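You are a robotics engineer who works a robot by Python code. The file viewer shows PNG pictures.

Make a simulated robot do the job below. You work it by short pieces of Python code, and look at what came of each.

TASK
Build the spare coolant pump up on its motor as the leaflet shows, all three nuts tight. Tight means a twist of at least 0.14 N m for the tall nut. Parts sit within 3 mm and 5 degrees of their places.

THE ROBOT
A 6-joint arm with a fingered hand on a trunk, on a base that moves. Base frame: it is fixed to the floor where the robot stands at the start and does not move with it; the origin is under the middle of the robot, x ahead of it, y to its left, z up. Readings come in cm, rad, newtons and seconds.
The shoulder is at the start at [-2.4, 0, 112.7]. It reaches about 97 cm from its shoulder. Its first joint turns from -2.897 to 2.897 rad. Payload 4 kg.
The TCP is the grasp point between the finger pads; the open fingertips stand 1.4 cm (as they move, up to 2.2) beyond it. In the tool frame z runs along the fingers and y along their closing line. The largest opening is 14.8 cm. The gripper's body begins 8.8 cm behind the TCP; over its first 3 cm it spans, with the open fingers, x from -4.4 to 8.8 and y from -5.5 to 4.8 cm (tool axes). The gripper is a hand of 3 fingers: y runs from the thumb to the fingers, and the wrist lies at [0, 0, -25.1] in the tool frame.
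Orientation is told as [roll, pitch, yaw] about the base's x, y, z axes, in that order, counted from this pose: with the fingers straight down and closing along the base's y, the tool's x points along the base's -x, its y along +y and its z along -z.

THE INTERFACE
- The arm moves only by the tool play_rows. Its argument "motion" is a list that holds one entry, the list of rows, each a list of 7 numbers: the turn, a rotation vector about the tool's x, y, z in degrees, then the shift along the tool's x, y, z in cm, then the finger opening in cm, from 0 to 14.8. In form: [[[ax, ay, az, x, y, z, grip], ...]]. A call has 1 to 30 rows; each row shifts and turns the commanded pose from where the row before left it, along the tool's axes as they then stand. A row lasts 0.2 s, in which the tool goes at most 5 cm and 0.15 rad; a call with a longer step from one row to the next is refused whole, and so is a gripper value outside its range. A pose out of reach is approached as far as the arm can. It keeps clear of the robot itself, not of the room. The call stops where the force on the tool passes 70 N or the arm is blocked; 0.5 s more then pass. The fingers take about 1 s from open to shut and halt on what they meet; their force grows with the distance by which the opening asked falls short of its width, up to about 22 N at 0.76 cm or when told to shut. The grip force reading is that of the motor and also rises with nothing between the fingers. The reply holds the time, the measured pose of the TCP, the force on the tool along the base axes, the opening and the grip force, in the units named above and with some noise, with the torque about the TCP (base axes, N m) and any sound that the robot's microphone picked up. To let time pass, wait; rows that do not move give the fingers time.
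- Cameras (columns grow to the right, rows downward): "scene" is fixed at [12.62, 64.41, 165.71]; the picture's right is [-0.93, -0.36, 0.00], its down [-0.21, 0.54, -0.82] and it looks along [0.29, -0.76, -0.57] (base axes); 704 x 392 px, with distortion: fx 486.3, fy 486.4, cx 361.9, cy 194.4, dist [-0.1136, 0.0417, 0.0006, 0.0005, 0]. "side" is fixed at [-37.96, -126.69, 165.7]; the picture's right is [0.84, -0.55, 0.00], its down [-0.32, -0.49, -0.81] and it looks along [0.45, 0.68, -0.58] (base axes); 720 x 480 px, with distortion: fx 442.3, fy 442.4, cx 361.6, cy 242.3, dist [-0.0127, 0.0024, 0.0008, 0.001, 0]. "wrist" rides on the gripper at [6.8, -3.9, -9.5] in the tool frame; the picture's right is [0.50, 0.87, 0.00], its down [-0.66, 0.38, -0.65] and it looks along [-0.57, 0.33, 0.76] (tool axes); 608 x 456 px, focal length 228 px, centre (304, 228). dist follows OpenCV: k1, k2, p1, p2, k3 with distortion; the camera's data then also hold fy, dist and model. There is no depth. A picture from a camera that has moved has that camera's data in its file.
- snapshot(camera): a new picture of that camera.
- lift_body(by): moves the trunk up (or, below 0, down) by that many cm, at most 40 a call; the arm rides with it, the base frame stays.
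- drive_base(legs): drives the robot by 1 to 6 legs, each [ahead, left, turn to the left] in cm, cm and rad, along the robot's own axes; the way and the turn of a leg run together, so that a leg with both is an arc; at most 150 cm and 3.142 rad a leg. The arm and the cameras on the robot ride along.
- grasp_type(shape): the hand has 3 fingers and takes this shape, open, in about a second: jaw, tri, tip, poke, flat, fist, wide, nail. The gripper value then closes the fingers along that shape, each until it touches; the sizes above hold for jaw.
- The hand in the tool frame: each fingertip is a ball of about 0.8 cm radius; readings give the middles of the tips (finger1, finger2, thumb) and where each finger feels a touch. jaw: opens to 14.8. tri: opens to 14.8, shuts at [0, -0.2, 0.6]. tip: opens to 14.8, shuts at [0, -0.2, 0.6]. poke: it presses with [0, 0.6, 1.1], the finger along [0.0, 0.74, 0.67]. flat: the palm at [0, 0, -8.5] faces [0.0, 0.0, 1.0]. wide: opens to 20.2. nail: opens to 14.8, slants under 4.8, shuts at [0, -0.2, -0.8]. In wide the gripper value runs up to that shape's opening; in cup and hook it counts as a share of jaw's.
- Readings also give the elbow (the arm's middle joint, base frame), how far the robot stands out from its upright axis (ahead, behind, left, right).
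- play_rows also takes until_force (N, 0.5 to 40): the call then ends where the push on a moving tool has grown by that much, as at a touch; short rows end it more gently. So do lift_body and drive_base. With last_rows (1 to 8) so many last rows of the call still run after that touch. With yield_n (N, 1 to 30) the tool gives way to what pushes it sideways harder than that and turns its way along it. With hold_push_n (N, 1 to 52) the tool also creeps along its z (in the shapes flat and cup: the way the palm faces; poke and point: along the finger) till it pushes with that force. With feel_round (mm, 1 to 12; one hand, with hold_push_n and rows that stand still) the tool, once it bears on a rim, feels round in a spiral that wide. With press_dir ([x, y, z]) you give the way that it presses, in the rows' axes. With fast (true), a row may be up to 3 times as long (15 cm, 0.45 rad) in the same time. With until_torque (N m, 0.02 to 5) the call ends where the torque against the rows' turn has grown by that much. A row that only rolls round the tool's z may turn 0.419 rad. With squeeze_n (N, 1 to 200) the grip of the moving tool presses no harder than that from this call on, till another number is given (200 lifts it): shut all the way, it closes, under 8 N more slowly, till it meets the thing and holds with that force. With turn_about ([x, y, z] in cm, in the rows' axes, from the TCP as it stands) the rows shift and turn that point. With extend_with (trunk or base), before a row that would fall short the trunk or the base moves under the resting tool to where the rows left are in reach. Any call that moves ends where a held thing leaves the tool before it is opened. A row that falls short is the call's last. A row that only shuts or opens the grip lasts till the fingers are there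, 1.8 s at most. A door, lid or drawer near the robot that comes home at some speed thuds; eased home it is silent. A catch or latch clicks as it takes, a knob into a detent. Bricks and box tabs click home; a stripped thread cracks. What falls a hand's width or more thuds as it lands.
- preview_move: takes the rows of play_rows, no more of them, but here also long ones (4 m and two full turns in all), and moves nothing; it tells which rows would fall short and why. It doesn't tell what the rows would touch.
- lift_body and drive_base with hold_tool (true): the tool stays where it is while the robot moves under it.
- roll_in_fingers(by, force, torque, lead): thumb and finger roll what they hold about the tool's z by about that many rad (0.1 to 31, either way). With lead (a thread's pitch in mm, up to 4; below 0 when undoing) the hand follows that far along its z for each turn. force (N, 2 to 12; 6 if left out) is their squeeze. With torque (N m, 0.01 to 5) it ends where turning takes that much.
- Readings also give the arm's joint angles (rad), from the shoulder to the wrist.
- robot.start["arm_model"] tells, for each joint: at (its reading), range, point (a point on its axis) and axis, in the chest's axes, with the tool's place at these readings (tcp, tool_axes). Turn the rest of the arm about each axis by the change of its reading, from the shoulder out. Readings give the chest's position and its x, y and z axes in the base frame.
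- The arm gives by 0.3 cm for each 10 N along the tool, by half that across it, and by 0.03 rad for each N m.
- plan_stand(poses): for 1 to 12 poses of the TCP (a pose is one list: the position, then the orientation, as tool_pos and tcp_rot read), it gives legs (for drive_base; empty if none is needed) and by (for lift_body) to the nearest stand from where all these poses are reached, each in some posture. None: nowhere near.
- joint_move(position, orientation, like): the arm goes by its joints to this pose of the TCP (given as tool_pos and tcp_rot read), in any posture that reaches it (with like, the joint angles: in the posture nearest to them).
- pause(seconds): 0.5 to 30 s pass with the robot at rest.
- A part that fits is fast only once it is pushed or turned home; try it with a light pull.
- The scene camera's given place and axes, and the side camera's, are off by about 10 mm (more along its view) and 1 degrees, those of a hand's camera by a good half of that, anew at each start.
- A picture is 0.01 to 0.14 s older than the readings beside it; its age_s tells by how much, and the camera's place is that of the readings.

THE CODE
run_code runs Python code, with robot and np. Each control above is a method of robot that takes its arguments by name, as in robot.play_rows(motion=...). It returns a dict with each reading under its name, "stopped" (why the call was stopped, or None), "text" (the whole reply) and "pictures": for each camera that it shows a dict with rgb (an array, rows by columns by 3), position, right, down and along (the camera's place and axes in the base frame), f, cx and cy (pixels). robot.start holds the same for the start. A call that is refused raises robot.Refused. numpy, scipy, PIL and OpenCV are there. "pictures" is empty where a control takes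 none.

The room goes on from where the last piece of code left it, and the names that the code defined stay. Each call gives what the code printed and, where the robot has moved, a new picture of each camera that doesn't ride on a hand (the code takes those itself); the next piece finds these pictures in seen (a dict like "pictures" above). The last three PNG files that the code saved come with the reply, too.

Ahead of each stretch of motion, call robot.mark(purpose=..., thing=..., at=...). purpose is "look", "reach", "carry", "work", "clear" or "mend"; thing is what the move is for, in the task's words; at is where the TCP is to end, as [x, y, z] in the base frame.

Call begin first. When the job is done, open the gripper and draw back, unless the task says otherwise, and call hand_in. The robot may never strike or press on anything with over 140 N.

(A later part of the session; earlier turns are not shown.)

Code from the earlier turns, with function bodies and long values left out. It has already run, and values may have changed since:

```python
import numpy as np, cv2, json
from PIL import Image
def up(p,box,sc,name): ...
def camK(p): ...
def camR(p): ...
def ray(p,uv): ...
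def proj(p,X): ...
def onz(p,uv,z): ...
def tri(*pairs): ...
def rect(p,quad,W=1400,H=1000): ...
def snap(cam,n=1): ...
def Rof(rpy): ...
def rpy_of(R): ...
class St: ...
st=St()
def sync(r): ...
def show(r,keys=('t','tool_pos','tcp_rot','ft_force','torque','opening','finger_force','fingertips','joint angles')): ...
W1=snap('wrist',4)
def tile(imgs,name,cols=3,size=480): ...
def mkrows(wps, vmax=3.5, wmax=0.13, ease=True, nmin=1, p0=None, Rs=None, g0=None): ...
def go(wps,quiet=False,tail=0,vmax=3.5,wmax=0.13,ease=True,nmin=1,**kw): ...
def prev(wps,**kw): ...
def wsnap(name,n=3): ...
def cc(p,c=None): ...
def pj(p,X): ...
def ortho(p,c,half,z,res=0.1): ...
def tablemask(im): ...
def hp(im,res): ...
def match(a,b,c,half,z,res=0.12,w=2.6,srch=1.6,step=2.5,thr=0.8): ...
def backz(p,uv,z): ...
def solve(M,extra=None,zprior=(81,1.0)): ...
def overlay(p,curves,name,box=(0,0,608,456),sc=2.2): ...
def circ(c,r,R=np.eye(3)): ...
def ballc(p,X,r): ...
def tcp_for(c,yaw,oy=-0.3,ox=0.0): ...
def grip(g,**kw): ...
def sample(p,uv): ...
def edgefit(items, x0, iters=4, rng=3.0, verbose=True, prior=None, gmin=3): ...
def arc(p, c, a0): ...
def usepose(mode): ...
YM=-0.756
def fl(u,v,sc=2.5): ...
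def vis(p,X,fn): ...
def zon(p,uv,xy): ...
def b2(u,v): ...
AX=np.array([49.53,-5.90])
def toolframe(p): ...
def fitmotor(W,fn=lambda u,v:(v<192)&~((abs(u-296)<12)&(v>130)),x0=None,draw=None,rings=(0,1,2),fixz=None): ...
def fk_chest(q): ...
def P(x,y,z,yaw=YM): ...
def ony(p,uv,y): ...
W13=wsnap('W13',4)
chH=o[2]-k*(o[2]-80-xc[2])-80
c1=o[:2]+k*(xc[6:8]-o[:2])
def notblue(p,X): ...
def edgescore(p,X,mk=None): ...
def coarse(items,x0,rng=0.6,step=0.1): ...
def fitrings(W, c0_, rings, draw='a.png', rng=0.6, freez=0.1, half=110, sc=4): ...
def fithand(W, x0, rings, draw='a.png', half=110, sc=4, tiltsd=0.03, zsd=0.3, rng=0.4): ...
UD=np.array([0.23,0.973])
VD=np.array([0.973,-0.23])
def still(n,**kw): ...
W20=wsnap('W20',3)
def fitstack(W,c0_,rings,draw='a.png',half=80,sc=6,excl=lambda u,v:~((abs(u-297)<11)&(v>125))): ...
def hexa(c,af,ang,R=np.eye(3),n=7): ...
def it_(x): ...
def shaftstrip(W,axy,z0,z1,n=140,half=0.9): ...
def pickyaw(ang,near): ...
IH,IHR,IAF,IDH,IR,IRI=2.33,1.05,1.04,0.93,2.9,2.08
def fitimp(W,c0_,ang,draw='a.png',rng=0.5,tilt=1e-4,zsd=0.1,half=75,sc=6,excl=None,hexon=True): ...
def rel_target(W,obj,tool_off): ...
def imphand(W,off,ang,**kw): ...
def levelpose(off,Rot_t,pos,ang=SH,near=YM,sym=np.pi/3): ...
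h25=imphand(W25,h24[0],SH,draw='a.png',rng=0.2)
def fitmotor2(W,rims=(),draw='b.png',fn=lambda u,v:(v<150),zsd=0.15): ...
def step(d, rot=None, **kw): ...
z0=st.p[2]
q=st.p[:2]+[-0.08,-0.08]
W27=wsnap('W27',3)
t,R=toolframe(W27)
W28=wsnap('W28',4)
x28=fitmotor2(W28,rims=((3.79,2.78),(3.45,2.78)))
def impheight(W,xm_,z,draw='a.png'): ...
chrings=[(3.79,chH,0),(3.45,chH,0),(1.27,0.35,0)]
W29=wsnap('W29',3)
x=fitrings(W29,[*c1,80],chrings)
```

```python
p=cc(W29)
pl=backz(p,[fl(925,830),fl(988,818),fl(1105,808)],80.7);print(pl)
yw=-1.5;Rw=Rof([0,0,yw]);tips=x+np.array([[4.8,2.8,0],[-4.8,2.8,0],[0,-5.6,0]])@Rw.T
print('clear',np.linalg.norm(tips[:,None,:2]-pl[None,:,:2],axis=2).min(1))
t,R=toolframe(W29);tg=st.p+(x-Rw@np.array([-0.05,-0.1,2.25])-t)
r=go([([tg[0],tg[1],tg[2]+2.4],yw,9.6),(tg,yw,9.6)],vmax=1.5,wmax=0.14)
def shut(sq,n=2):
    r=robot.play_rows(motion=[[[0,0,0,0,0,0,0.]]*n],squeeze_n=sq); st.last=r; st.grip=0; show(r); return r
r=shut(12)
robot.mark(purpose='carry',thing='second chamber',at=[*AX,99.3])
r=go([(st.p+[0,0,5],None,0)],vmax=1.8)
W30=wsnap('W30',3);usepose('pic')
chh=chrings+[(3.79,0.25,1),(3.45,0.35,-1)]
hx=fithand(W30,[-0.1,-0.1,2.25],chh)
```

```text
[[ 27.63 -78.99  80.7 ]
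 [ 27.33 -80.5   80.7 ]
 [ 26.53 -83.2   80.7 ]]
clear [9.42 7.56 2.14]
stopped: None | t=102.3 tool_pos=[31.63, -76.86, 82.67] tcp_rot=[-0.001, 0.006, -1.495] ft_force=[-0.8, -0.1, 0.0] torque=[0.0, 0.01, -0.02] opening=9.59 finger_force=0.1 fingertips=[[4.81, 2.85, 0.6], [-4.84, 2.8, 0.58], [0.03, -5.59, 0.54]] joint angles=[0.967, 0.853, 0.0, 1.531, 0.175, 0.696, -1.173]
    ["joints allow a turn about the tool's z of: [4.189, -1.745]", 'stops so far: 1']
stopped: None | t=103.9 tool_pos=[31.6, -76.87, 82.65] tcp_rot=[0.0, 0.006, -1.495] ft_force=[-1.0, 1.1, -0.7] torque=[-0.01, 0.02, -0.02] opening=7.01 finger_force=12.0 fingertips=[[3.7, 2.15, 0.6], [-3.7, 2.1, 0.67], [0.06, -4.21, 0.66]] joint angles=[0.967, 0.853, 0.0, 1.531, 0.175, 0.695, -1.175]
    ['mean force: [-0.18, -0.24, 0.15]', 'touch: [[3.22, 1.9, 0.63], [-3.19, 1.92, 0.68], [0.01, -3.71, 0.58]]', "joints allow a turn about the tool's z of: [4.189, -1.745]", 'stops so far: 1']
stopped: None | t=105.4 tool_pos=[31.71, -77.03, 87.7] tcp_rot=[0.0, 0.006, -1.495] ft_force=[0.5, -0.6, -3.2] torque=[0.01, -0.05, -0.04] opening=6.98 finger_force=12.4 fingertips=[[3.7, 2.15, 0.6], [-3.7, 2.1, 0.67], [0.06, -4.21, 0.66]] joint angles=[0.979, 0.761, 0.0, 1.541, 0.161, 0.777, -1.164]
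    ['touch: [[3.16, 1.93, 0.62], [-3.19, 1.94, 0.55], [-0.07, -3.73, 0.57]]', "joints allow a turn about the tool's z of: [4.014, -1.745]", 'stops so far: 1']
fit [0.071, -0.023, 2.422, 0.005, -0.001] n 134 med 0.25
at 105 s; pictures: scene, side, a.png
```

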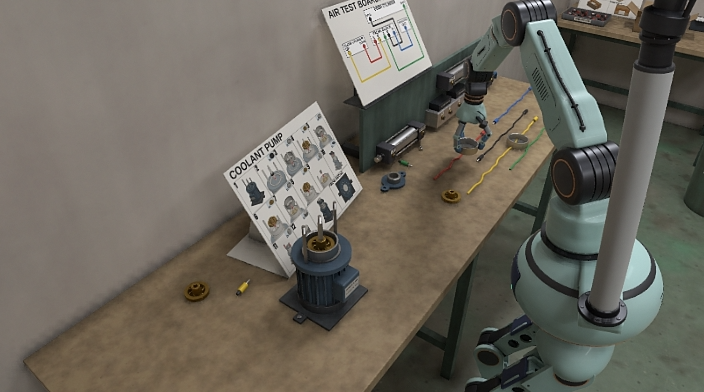

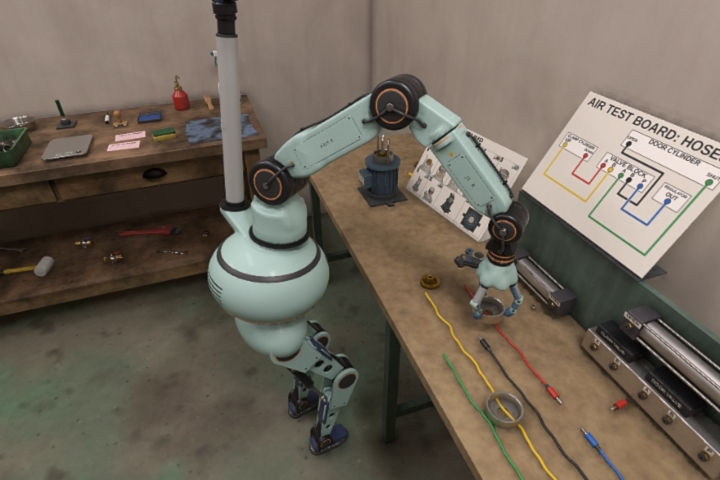

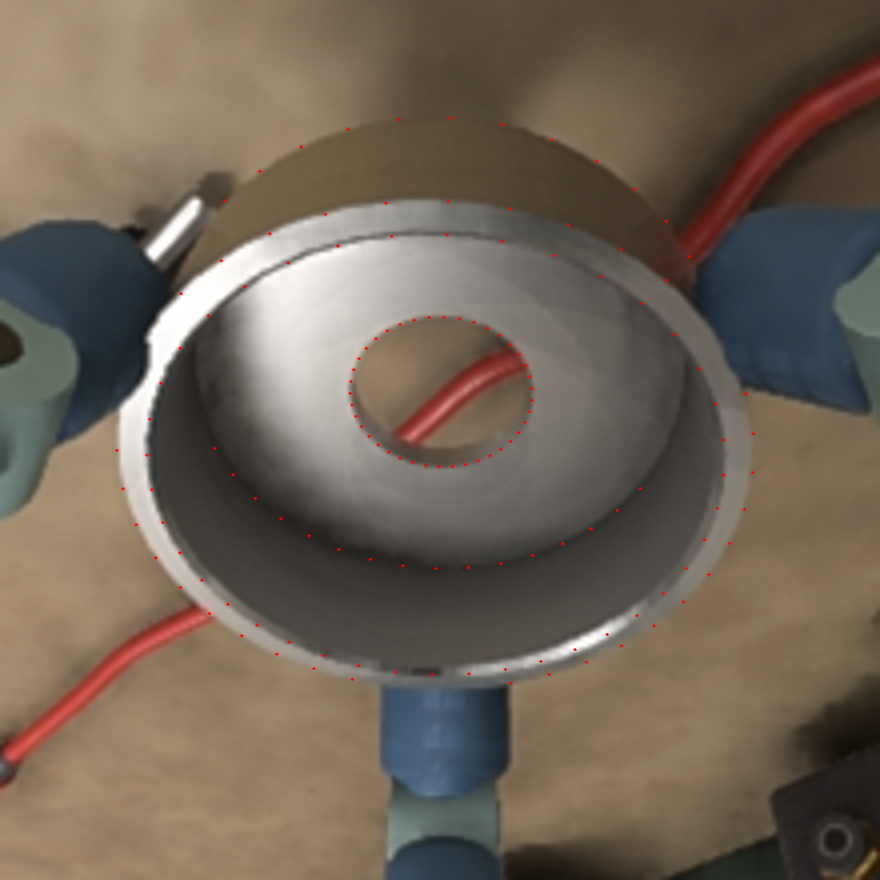

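```python
Rm=Rof([0,0,YM]);tp=np.array([49.6,-5.9,106.2])-Rm@hx[:3]
r=go([([33.5,-66,99],-1.35,0),([42,-30,109],-0.95,0),(tp,YM,0)],vmax=4.0,tail=1)
W31=wsnap('W31',3);usepose('pic')
hx=fithand(W31,hx[:3],chh,rng=0)
x31=fitmotor2(W31,rims=((3.79,2.78),(3.45,2.78)),fn=lambda u,v:v<135)
t,R=toolframe(W31);d=t+R@hx[:3]-x31;print(d)
```

```text
stopped: None | t=110.1 tool_pos=[49.74, -5.85, 108.72] tcp_rot=[-0.005, 0.005, -0.754] ft_force=[-0.3, -0.6, -2.6] torque=[-0.01, -0.03, -0.01] opening=6.96 finger_force=12.1 fingertips=[[3.75, 2.12, 0.56], [-3.72, 2.23, 0.62], [0.06, -4.21, 0.66]] joint angles=[-0.473, 0.415, 0.0, 1.415, -0.061, 1.201, -0.325]
    ['touch: [[3.36, 1.91, 0.62], [-3.28, 2.09, 0.59], [-0.03, -3.61, 0.64]]', "joints allow a turn about the tool's z of: [3.316, -2.618]", 'stops so far: 1']
fit [0.077, 0.018, 2.421, 0.002, 0.004] n 119 med 0.309
fit [49.665, -5.901, 94.616] n 74 med 0.203
[ 0.09 -0.03 11.65]
at 110 s; pictures: scene, side, a.png, b.png
```

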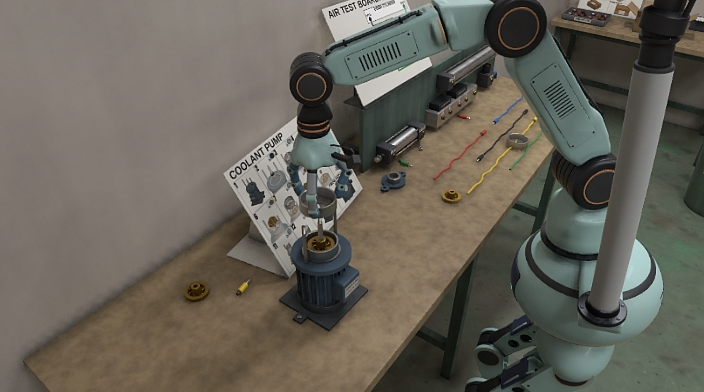

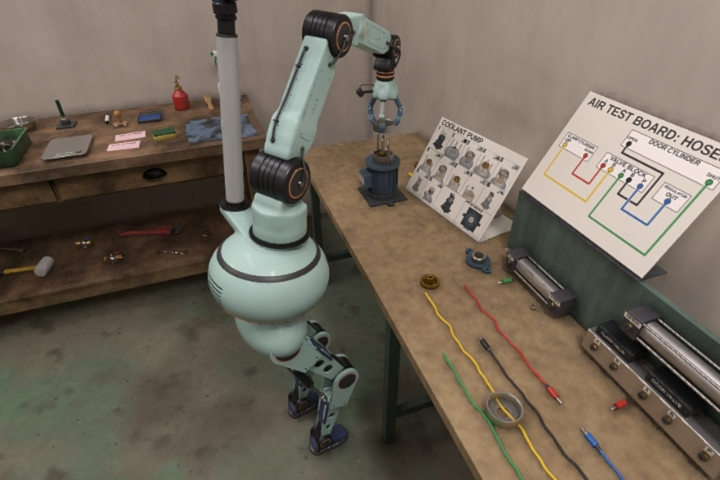

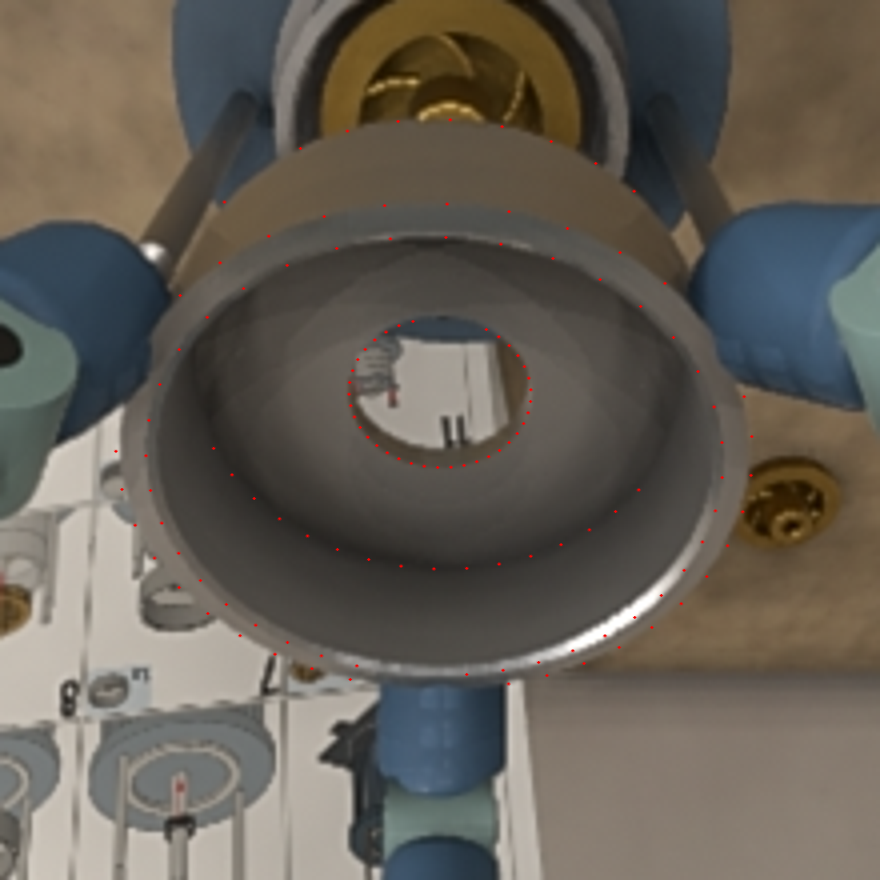

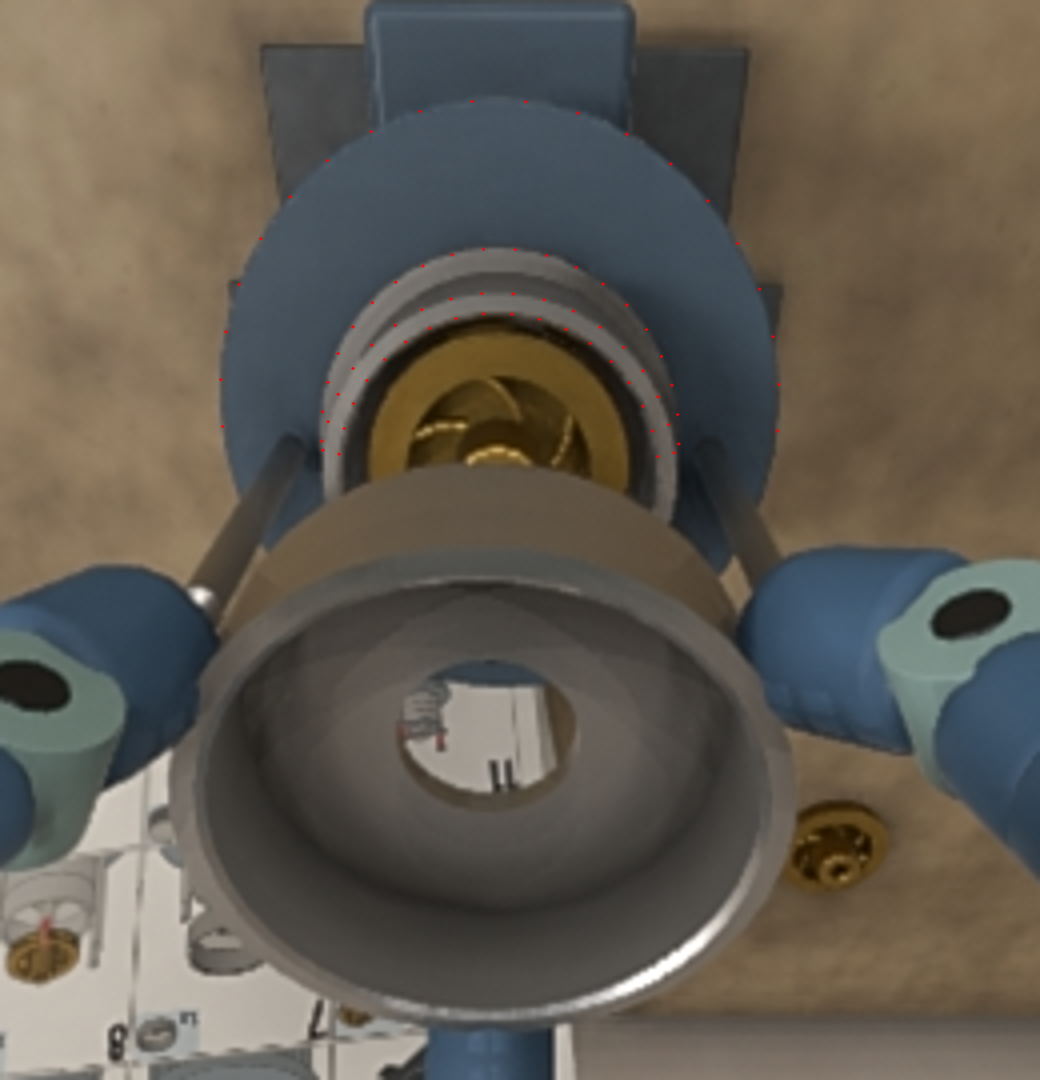

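```python
q=st.p[:2]-d[:2]
r=go([([*q,st.p[2]-1.5],None,0),([*q,st.p[2]-d[2]+3.7],None,0)],vmax=1.6,tail=1)
W32=wsnap('W32',3);usepose('pic')
hx=fithand(W32,hx[:3],chh,rng=0)
x32=fitmotor2(W32,rims=(),fn=lambda u,v:v<150)
t,R=toolframe(W32);d=t+R@hx[:3]-x32;print(d,d[:2]@UD,d[:2]@VD)
```

```text
stopped: None | t=111.8 tool_pos=[49.74, -6.06, 100.73] tcp_rot=[-0.003, 0.005, -0.754] ft_force=[0.3, -0.7, -2.9] torque=[-0.01, 0.0, 0.01] opening=6.95 finger_force=12.1 fingertips=[[3.7, 2.19, 0.64], [-3.72, 2.23, 0.62], [0.06, -4.21, 0.66]] joint angles=[-0.463, 0.492, 0.0, 1.531, -0.065, 1.007, -0.323]
    ['touch: [[3.29, 2.01, 0.57], [-3.29, 1.94, 0.62], [-0.07, -3.65, 0.62]]', "joints allow a turn about the tool's z of: [3.316, -2.618]", 'stops so far: 1']
fit [0.07, 0.039, 2.437, 0.001, 0.005] n 119 med 0.203
fit [49.515, -5.908, 94.505] n 33 med 0.105
[ 0.09 -0.11  3.62] -0.0880582889995267 0.1093219513294598
at 112 s; pictures: scene, side, a.png, b.png
```

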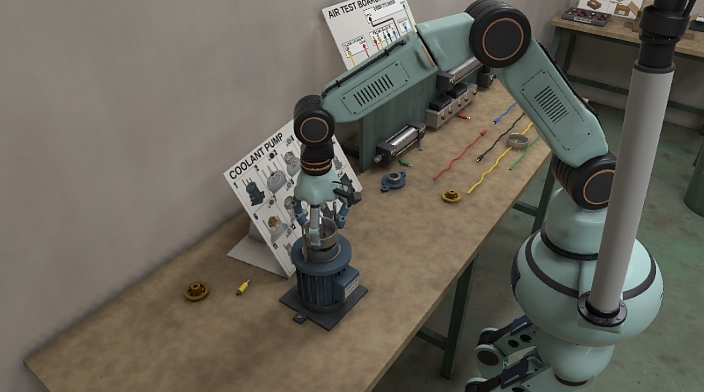

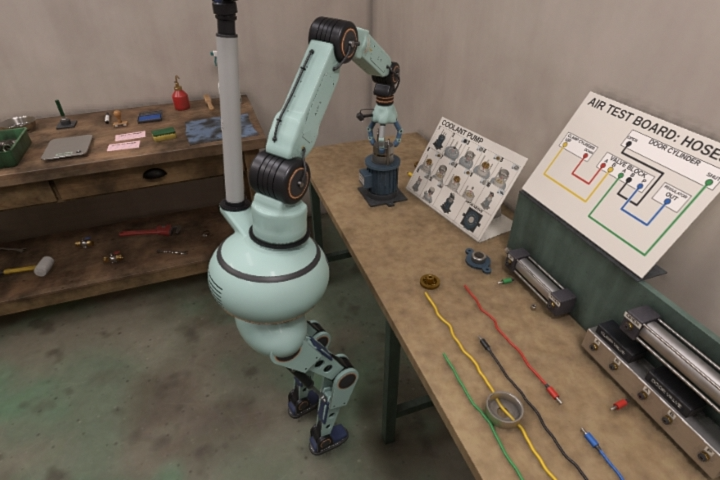

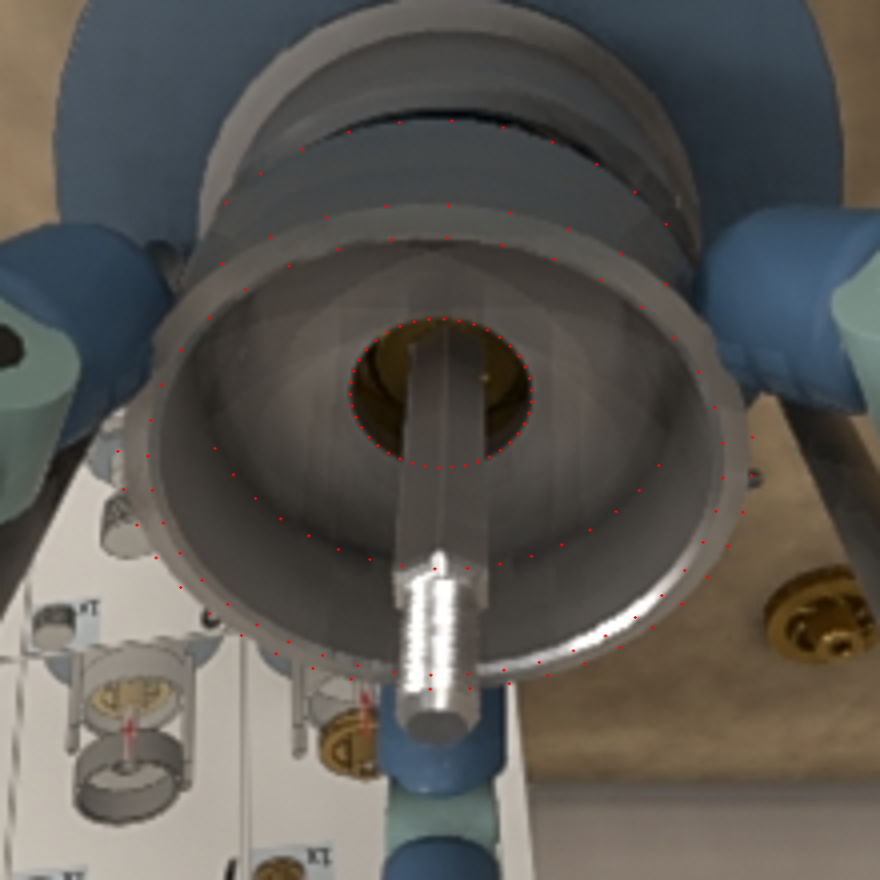

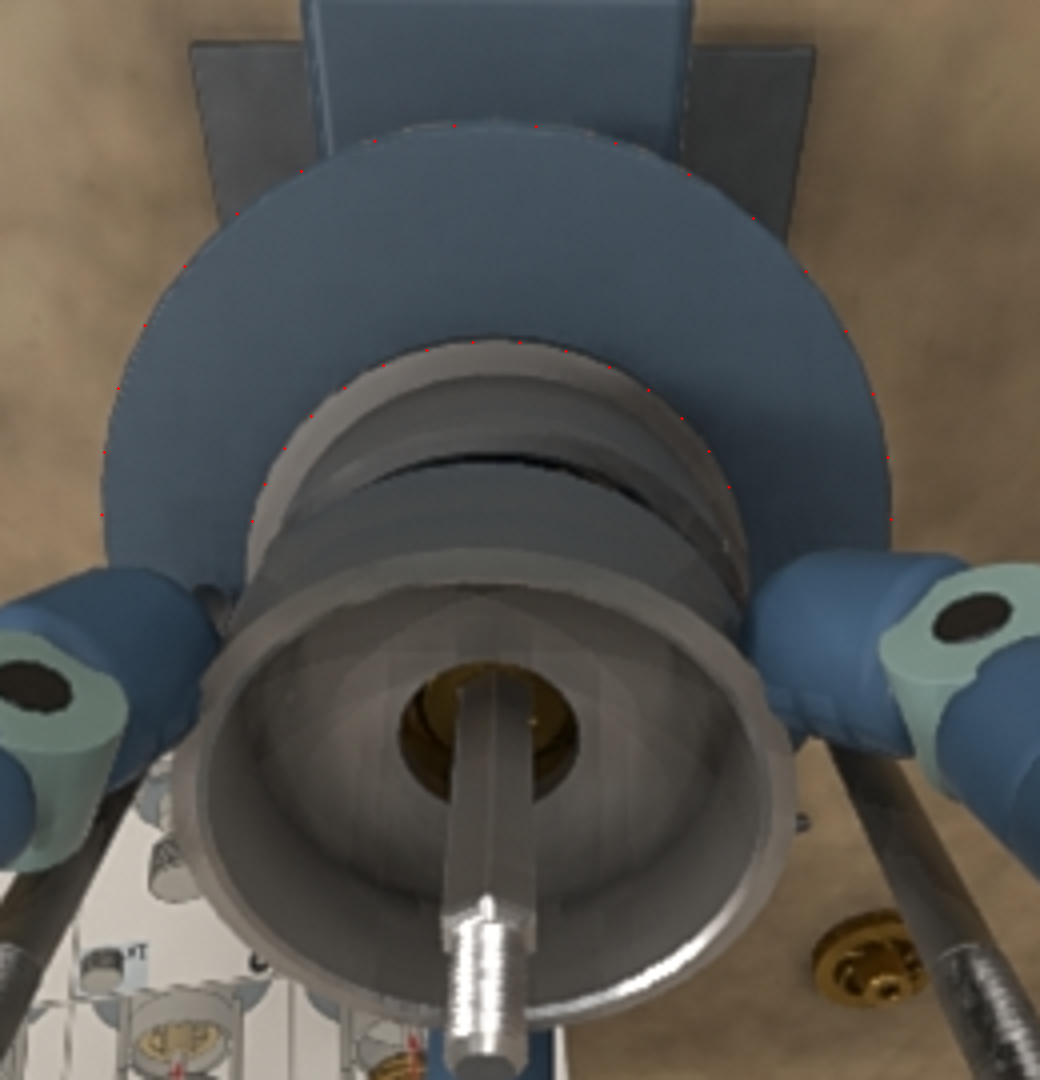

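```python
q=st.p[:2]+0.09*UD-0.04*VD;z0=st.p[2]
r=go([([*q,z0-0.4],None,0),([*q,z0-1.7],None,0)],vmax=0.25,ease=False,until_force=8)
W33=wsnap('W33',3);usepose('pic')
hx=fithand(W33,hx[:3],chh,rng=0)
x33=fitmotor2(W33,rims=(),fn=lambda u,v:v<150)
t,R=toolframe(W33);d=t+R@hx[:3]-x33;print(d,d[:2]@UD,d[:2]@VD)
h20=fithand(W20,[-0.15,-0.12,2.25],chh,rng=0,draw=None);x20=fitmotor2(W20,rims=(),fn=lambda u,v:v<160,draw=None);t,R=toolframe(W20);d=t+R@h20[:3]-x20;print('first chamber was',d,d[:2]@UD,d[:2]@VD)
```

```text
stopped: stopped in row 7: the force on the tool changed by as much as was asked; the commanded pose now lies on the row's line, as far along as the tool got | t=113.7 tool_pos=[49.59, -6.0, 99.78] tcp_rot=[-0.001, 0.006, -0.755] ft_force=[-0.5, -1.2, -0.5] torque=[0.07, 0.0, -0.01] opening=6.95 finger_force=11.8 fingertips=[[3.81, 2.13, 0.62], [-3.72, 2.23, 0.62], [0.02, -4.13, 0.55]] joint angles=[-0.463, 0.503, 0.0, 1.543, -0.063, 0.984, -0.321]
    ['touch: [[3.32, 2.01, 0.65], [-3.25, 2.03, 0.63], [0.01, -3.56, 0.61]]', "joints allow a turn about the tool's z of: [3.316, -2.618]", 'stops so far: 1', "stopped in row 7: the force on the tool changed by as much as was asked; the commanded pose now lies on the row's line, as far along as the tool got"]
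fit [0.069, 0.067, 2.442, -0.006, 0.003] n 118 med 0.291
fit [49.648, -5.979, 94.562] n 30 med 0.104
[0.   0.01 2.75] 0.0056576029761862675 0.0020174017290717126
fit [-0.042, -0.121, 2.095, -0.002, 0.011] n 116 med 0.204
fit [49.562, -5.86, 94.533] n 23 med 0.113
first chamber was [-0.02  0.04  0.36] 0.031915576269547004 -0.026839334123572815
at 114 s; pictures: scene, side, a.png, b.png
```

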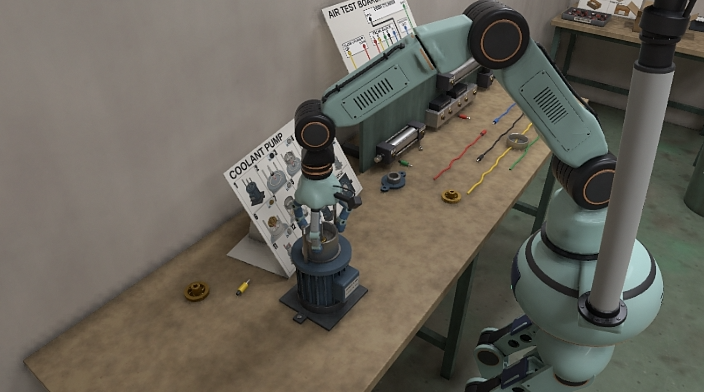

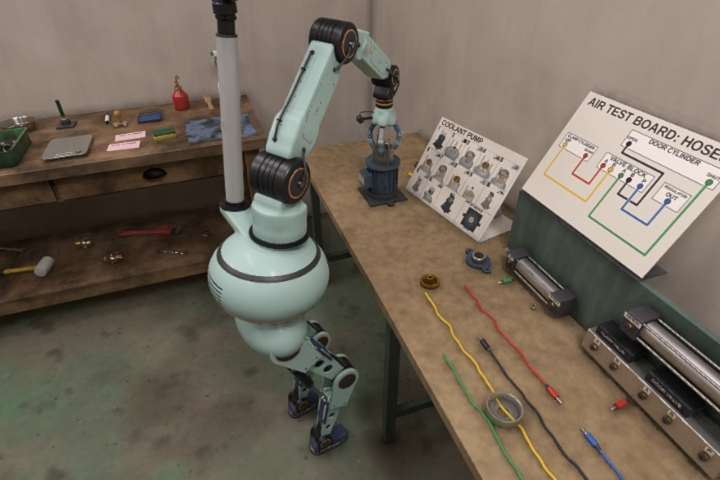

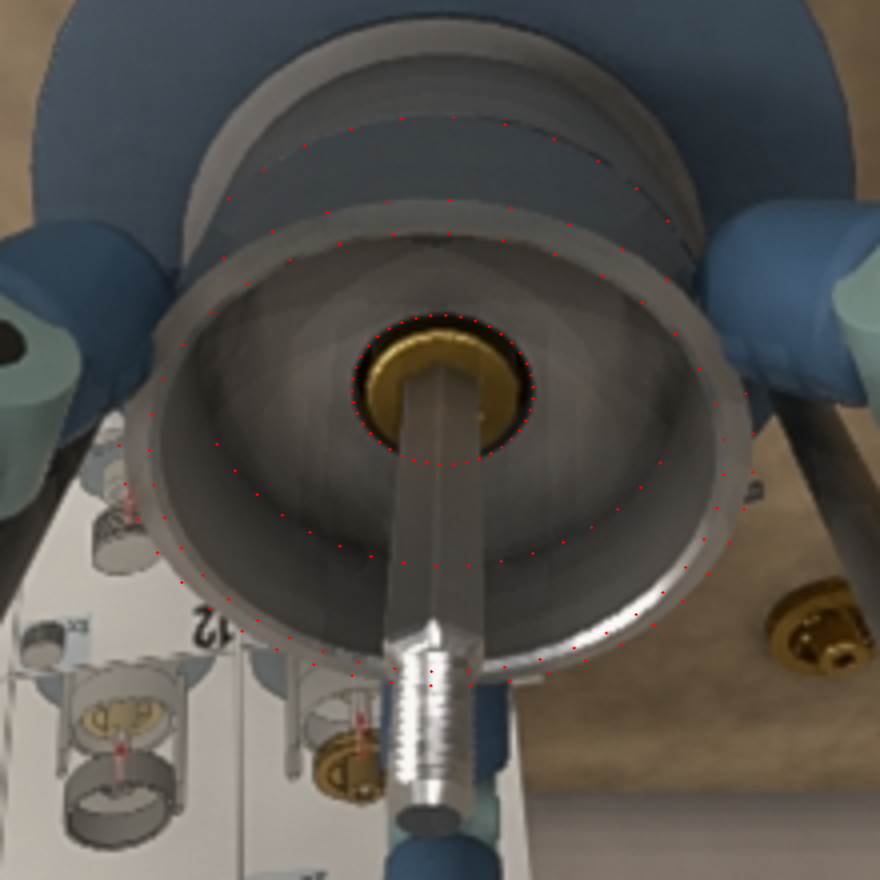

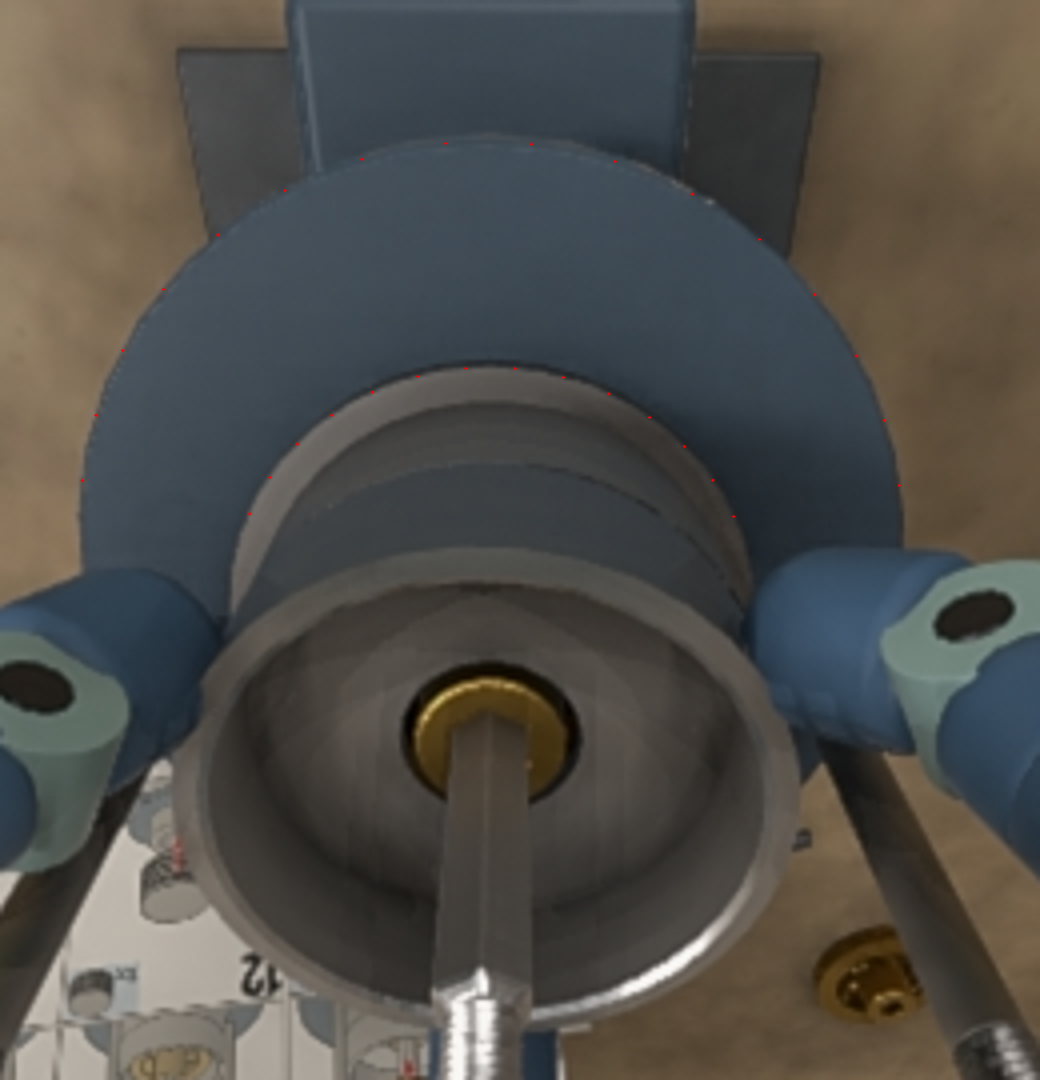

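```python
robot.mark(purpose='clear',thing='second chamber',at=[49.6,-5.9,108.0])
r=grip(8.8)
r=go([([st.p[0],st.p[1],108.0],None,8.8)],vmax=3.0)
W34=wsnap('W34',4);usepose('pic')
x34=fitmotor2(W34,draw=None)
xx=fitstack(W34,[*x34[:2],x34[2]+2.65],[(3.79,chH,0),(3.45,chH,0),(1.27,0.35,0)])
print(xx[:3]-x34)
c=backz(cc(W13),fl(200,730),82.33)[0];print(c)
xi2=fitimp(W13,[c[0],c[1],80],0.3,draw='b.png',half=45,sc=10)
c=backz(cc(W1),(254.8,239.2),82.33)[0];print(c)
xi2b=fitimp(W1,[c[0],c[1],80],0.3,draw='c.png',half=25,sc=16)
```

```text
stopped: None | t=114.7 tool_pos=[49.64, -6.02, 99.67] tcp_rot=[-0.001, 0.006, -0.754] ft_force=[0.4, -0.2, -0.1] torque=[0.02, 0.0, 0.01] opening=8.76 finger_force=0.1 fingertips=[[4.52, 2.59, 0.64], [-4.55, 2.53, 0.63], [-0.04, -5.18, 0.69]] joint angles=[-0.464, 0.503, 0.0, 1.543, -0.065, 0.983, -0.319]
    ['mean force: [-0.23, -0.15, 0.47]', "joints allow a turn about the tool's z of: [3.316, -2.618]", 'stops so far: 1']
stopped: None | t=116.0 tool_pos=[49.47, -5.74, 107.98] tcp_rot=[-0.001, 0.006, -0.754] ft_force=[-0.5, -0.3, -0.3] torque=[0.02, -0.03, -0.01] opening=8.77 finger_force=0.1 fingertips=[[4.52, 2.59, 0.64], [-4.55, 2.53, 0.63], [-0.04, -5.18, 0.69]] joint angles=[-0.475, 0.415, 0.0, 1.438, -0.059, 1.176, -0.321]
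    ["joints allow a turn about the tool's z of: [3.316, -2.618]", 'stops so far: 1']
fit [49.708, -5.971, 94.604] n 44 med 0.107
fit [49.745, -5.967, 97.305, 0.002, 0.003] n 78 med 0.173
[0.04 0.   2.7 ]
[ 31.07 -55.79  82.33]
fit [31.027, -55.845, 80.04, 0.885, 0.0, -0.0] n 115 med 0.221
hex angle 50.7
[ 31.06 -55.53  82.33]
fit [31.2, -55.661, 79.98, -0.49, 0.0, -0.0] n 126 med 0.169
hex angle 31.9
at 116 s; pictures: scene, side, a.png, b.png, c.png
```

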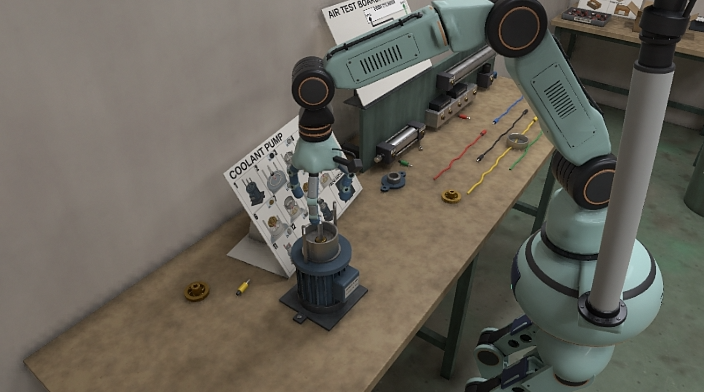

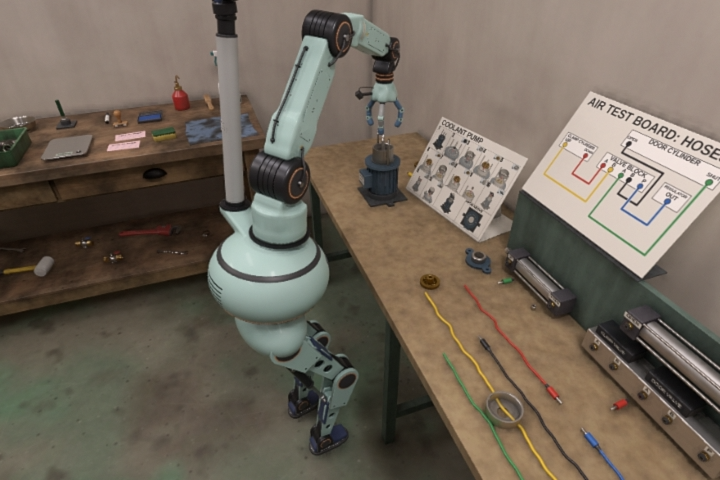

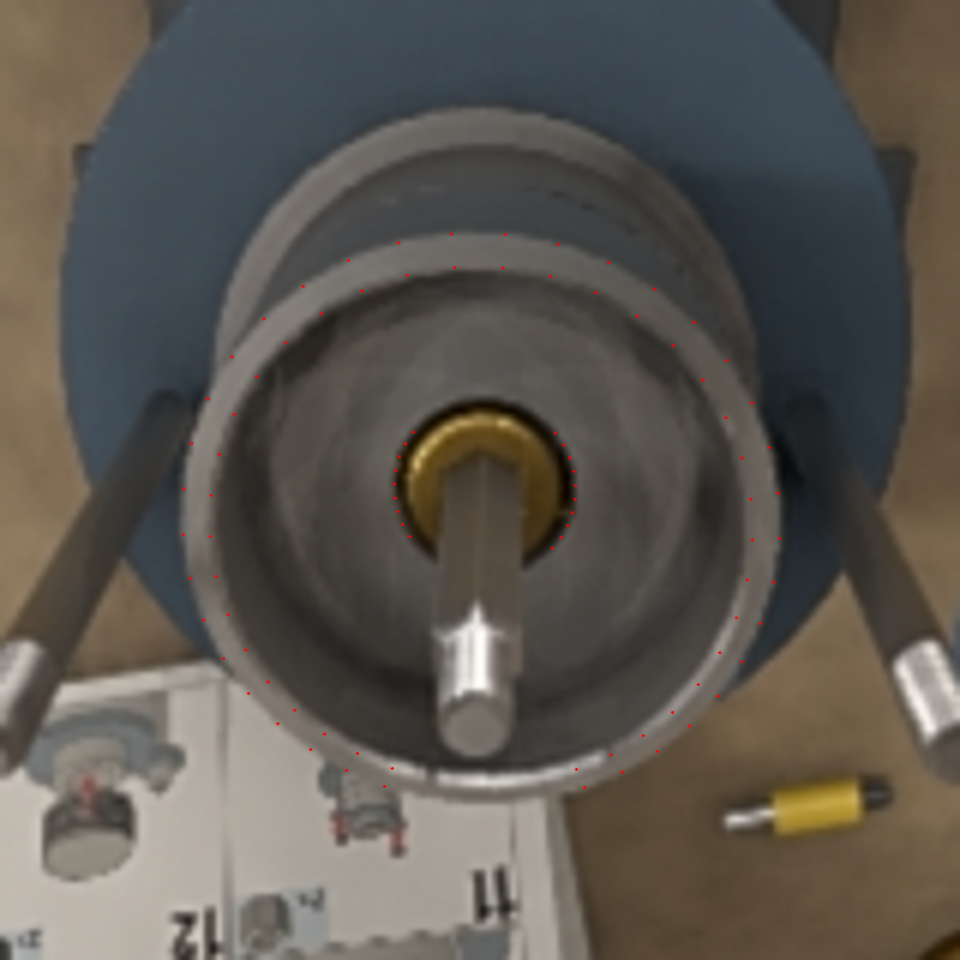

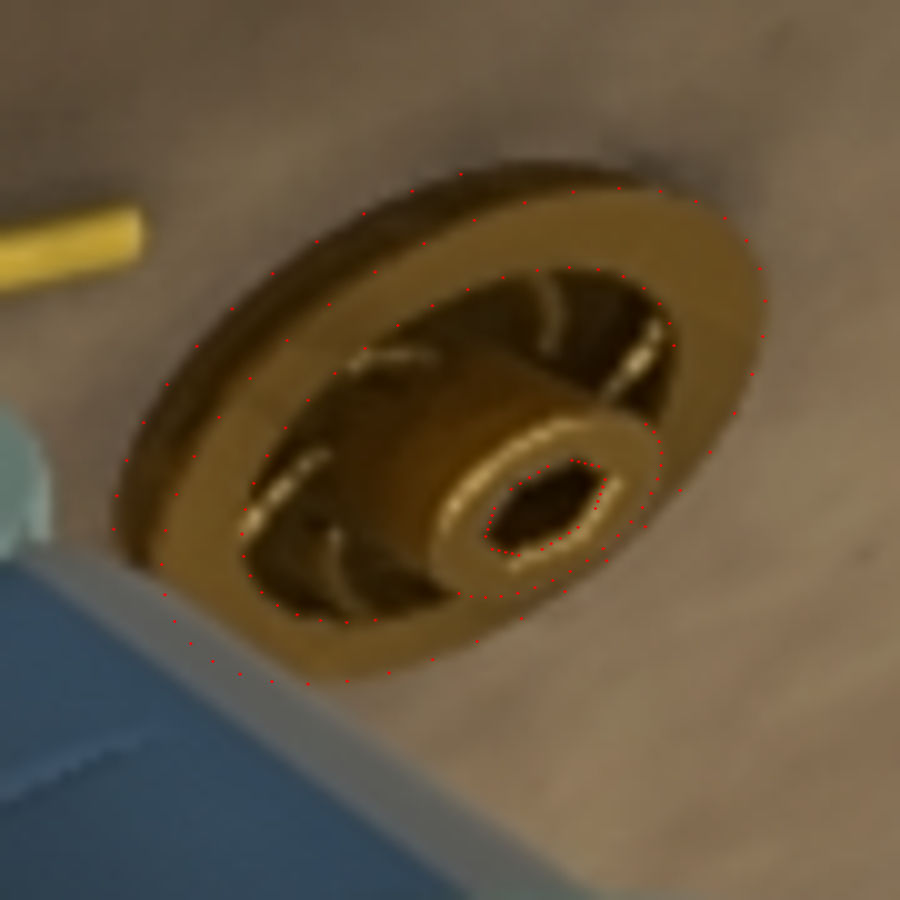

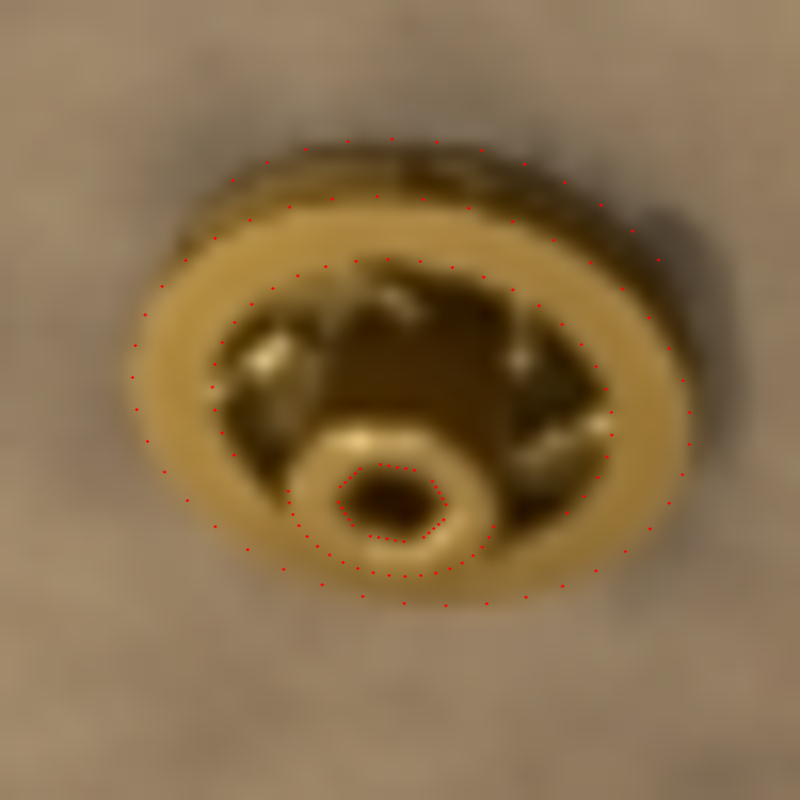

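```python
i2=np.array([31.05,-55.8]); yi=pickyaw(xi2[3],-0.8); print(yi)
robot.mark(purpose='reach',thing='second impeller',at=[*i2,82.5])
sync(st.last)
r=go([([45,-19,108],YM,8),([34,-47,97],yi,3.6),([*i2,86.2],yi,3.6)],vmax=4.0,tail=1)
W35=wsnap('W35',3);usepose('pic')
x=fitimp(W35,[*i2,80],xi2[3]);print(toolframe(W35)[0],rpy_of(toolframe(W35)[1]))
```

```text
-0.6881402576379279
stopped: None | t=119.8 tool_pos=[31.06, -56.06, 86.1] tcp_rot=[0.004, 0.001, -0.693] ft_force=[-0.4, -0.3, -0.1] torque=[-0.03, 0.01, -0.02] opening=3.69 finger_force=0.0 fingertips=[[2.2, 1.3, 0.62], [-2.23, 1.29, 0.53], [0.04, -2.58, 0.57]] joint angles=[0.695, 0.49, 0.0, 2.154, 0.23, 0.405, -1.78]
    ["joints allow a turn about the tool's z of: [4.712, -1.222]", 'stops so far: 1']
fit [31.168, -55.992, 79.867, 0.635, 0.0, 0.0] n 117 med 0.109
hex angle 36.4
[ 31.22 -56.22  86.04] [ 0.   -0.   -0.69]
at 120 s; pictures: scene, side, a.png
```

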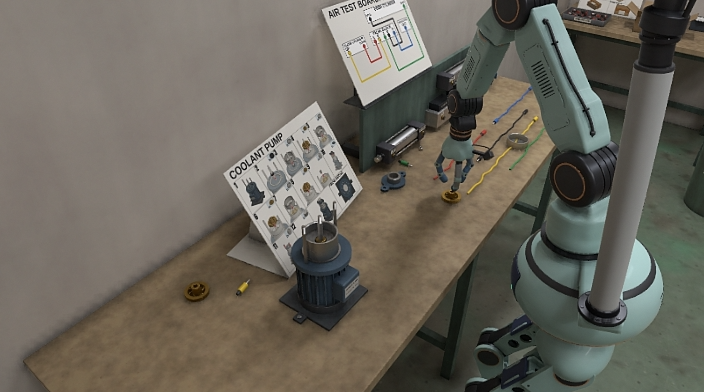

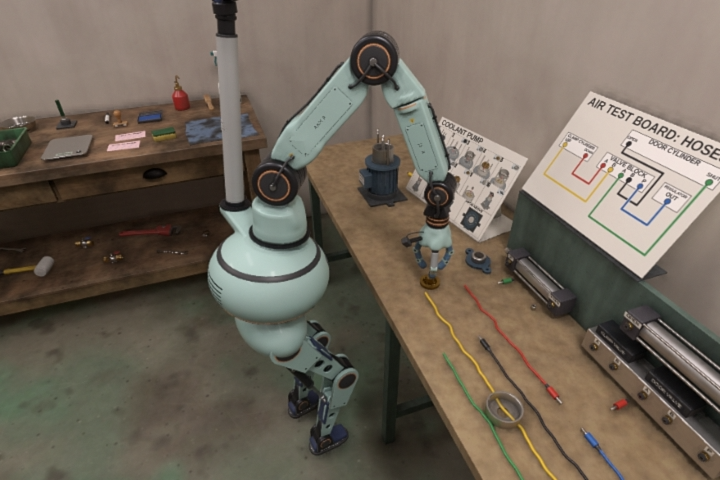

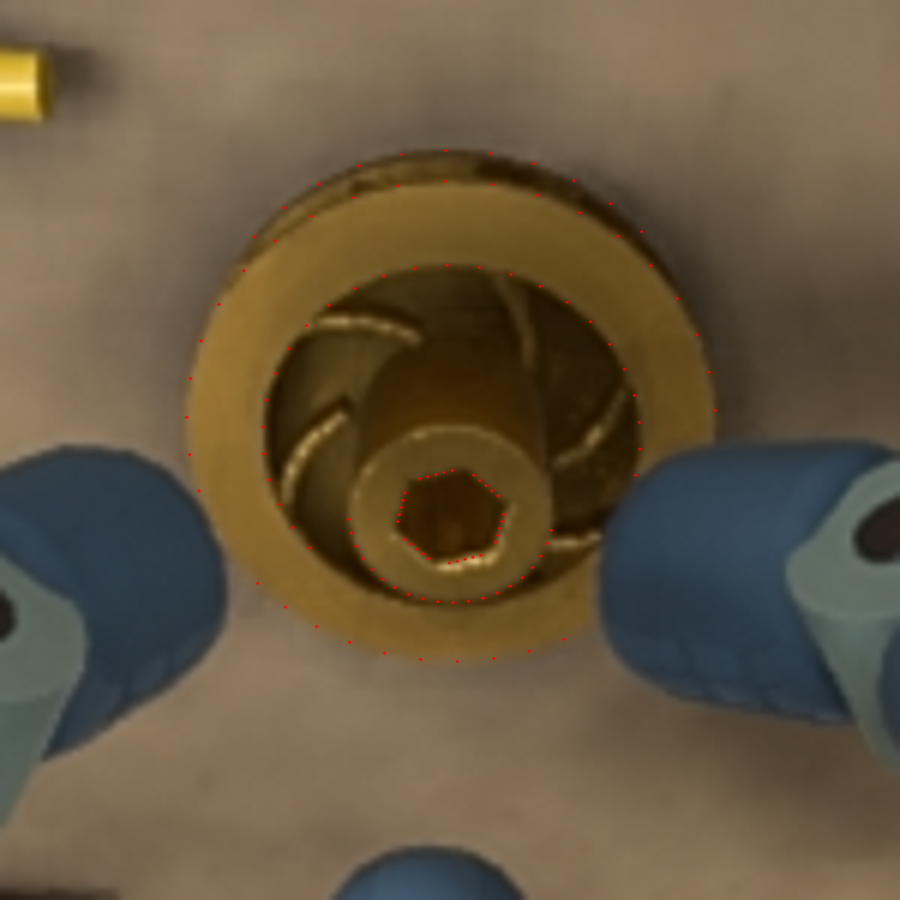

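```python
yi=pickyaw(x[3],-0.8);Rw=Rof([0,0,yi]);t,R=toolframe(W35)
tg=st.p+(x[:3]-Rw@np.array([0.03,-0.03,2.5])-t)
r=go([([tg[0],tg[1],tg[2]+1.8],yi,3.6),(tg,yi,3.6)],vmax=1.3)
r=shut(12,3)
robot.mark(purpose='carry',thing='second impeller',at=[*AX,100.7])
r=go([(st.p+[0,0,5],None,0)],vmax=1.8)
W36=wsnap('W36',3);usepose('pic')
h36=imphand(W36,[0,0,2.5],x[3],draw='a.png',rng=0.3)
```

```text
stopped: None | t=121.3 tool_pos=[31.05, -55.71, 82.46] tcp_rot=[0.005, -0.001, -0.938] ft_force=[0.0, 0.2, 1.0] torque=[-0.04, 0.0, 0.02] opening=3.65 finger_force=0.1 fingertips=[[2.2, 1.3, 0.62], [-2.23, 1.29, 0.53], [0.04, -2.58, 0.57]] joint angles=[0.679, 0.579, 0.0, 2.154, 0.279, 0.316, -1.573]
    ['touch: [-, -, [0.07, -2.86, 1.51]]', "joints allow a turn about the tool's z of: [4.538, -1.396]", 'stops so far: 1']
stopped: None | t=122.6 tool_pos=[31.03, -55.71, 82.43] tcp_rot=[0.007, -0.001, -0.938] ft_force=[-0.2, -0.3, -0.4] torque=[0.01, 0.01, 0.02] opening=1.69 finger_force=8.3 fingertips=[[1.32, 0.81, 0.62], [-1.51, 0.97, 0.64], [0.05, -1.61, 0.51]] joint angles=[0.679, 0.579, 0.0, 2.155, 0.283, 0.314, -1.576]
    ['mean force: [-0.21, -0.03, 0.76]', 'touch: [[0.71, 0.54, 0.63], [-1.19, 0.5, 0.68], [-0.19, -1.17, 0.56]]', "joints allow a turn about the tool's z of: [4.538, -1.396]", 'stops so far: 1']
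stopped: None | t=123.9 tool_pos=[31.08, -55.66, 87.38] tcp_rot=[0.007, -0.002, -0.938] ft_force=[-0.3, 0.0, -1.2] torque=[0.02, -0.03, 0.0] opening=1.76 finger_force=11.7 fingertips=[[1.18, 0.69, 0.34], [-1.5, 1.02, 0.58], [0.05, -1.61, 0.51]] joint angles=[0.688, 0.457, 0.0, 2.164, 0.213, 0.426, -1.508]
    ['touch: [[0.69, 0.45, 0.48], [-1.32, 0.52, 0.65], [-0.28, -1.06, 0.58]]', "joints allow a turn about the tool's z of: [4.538, -1.396]", 'stops so far: 1']
fit [31.376, -55.84, 84.836, 0.603, 0.089, 0.006] n 69 med 0.194
hex angle 34.6
in tool [-0.2  -0.01  2.41] axis in tool [-0.076, -0.044, -0.996] hex-yaw 28.2
at 124 s; pictures: scene, side, a.png
```

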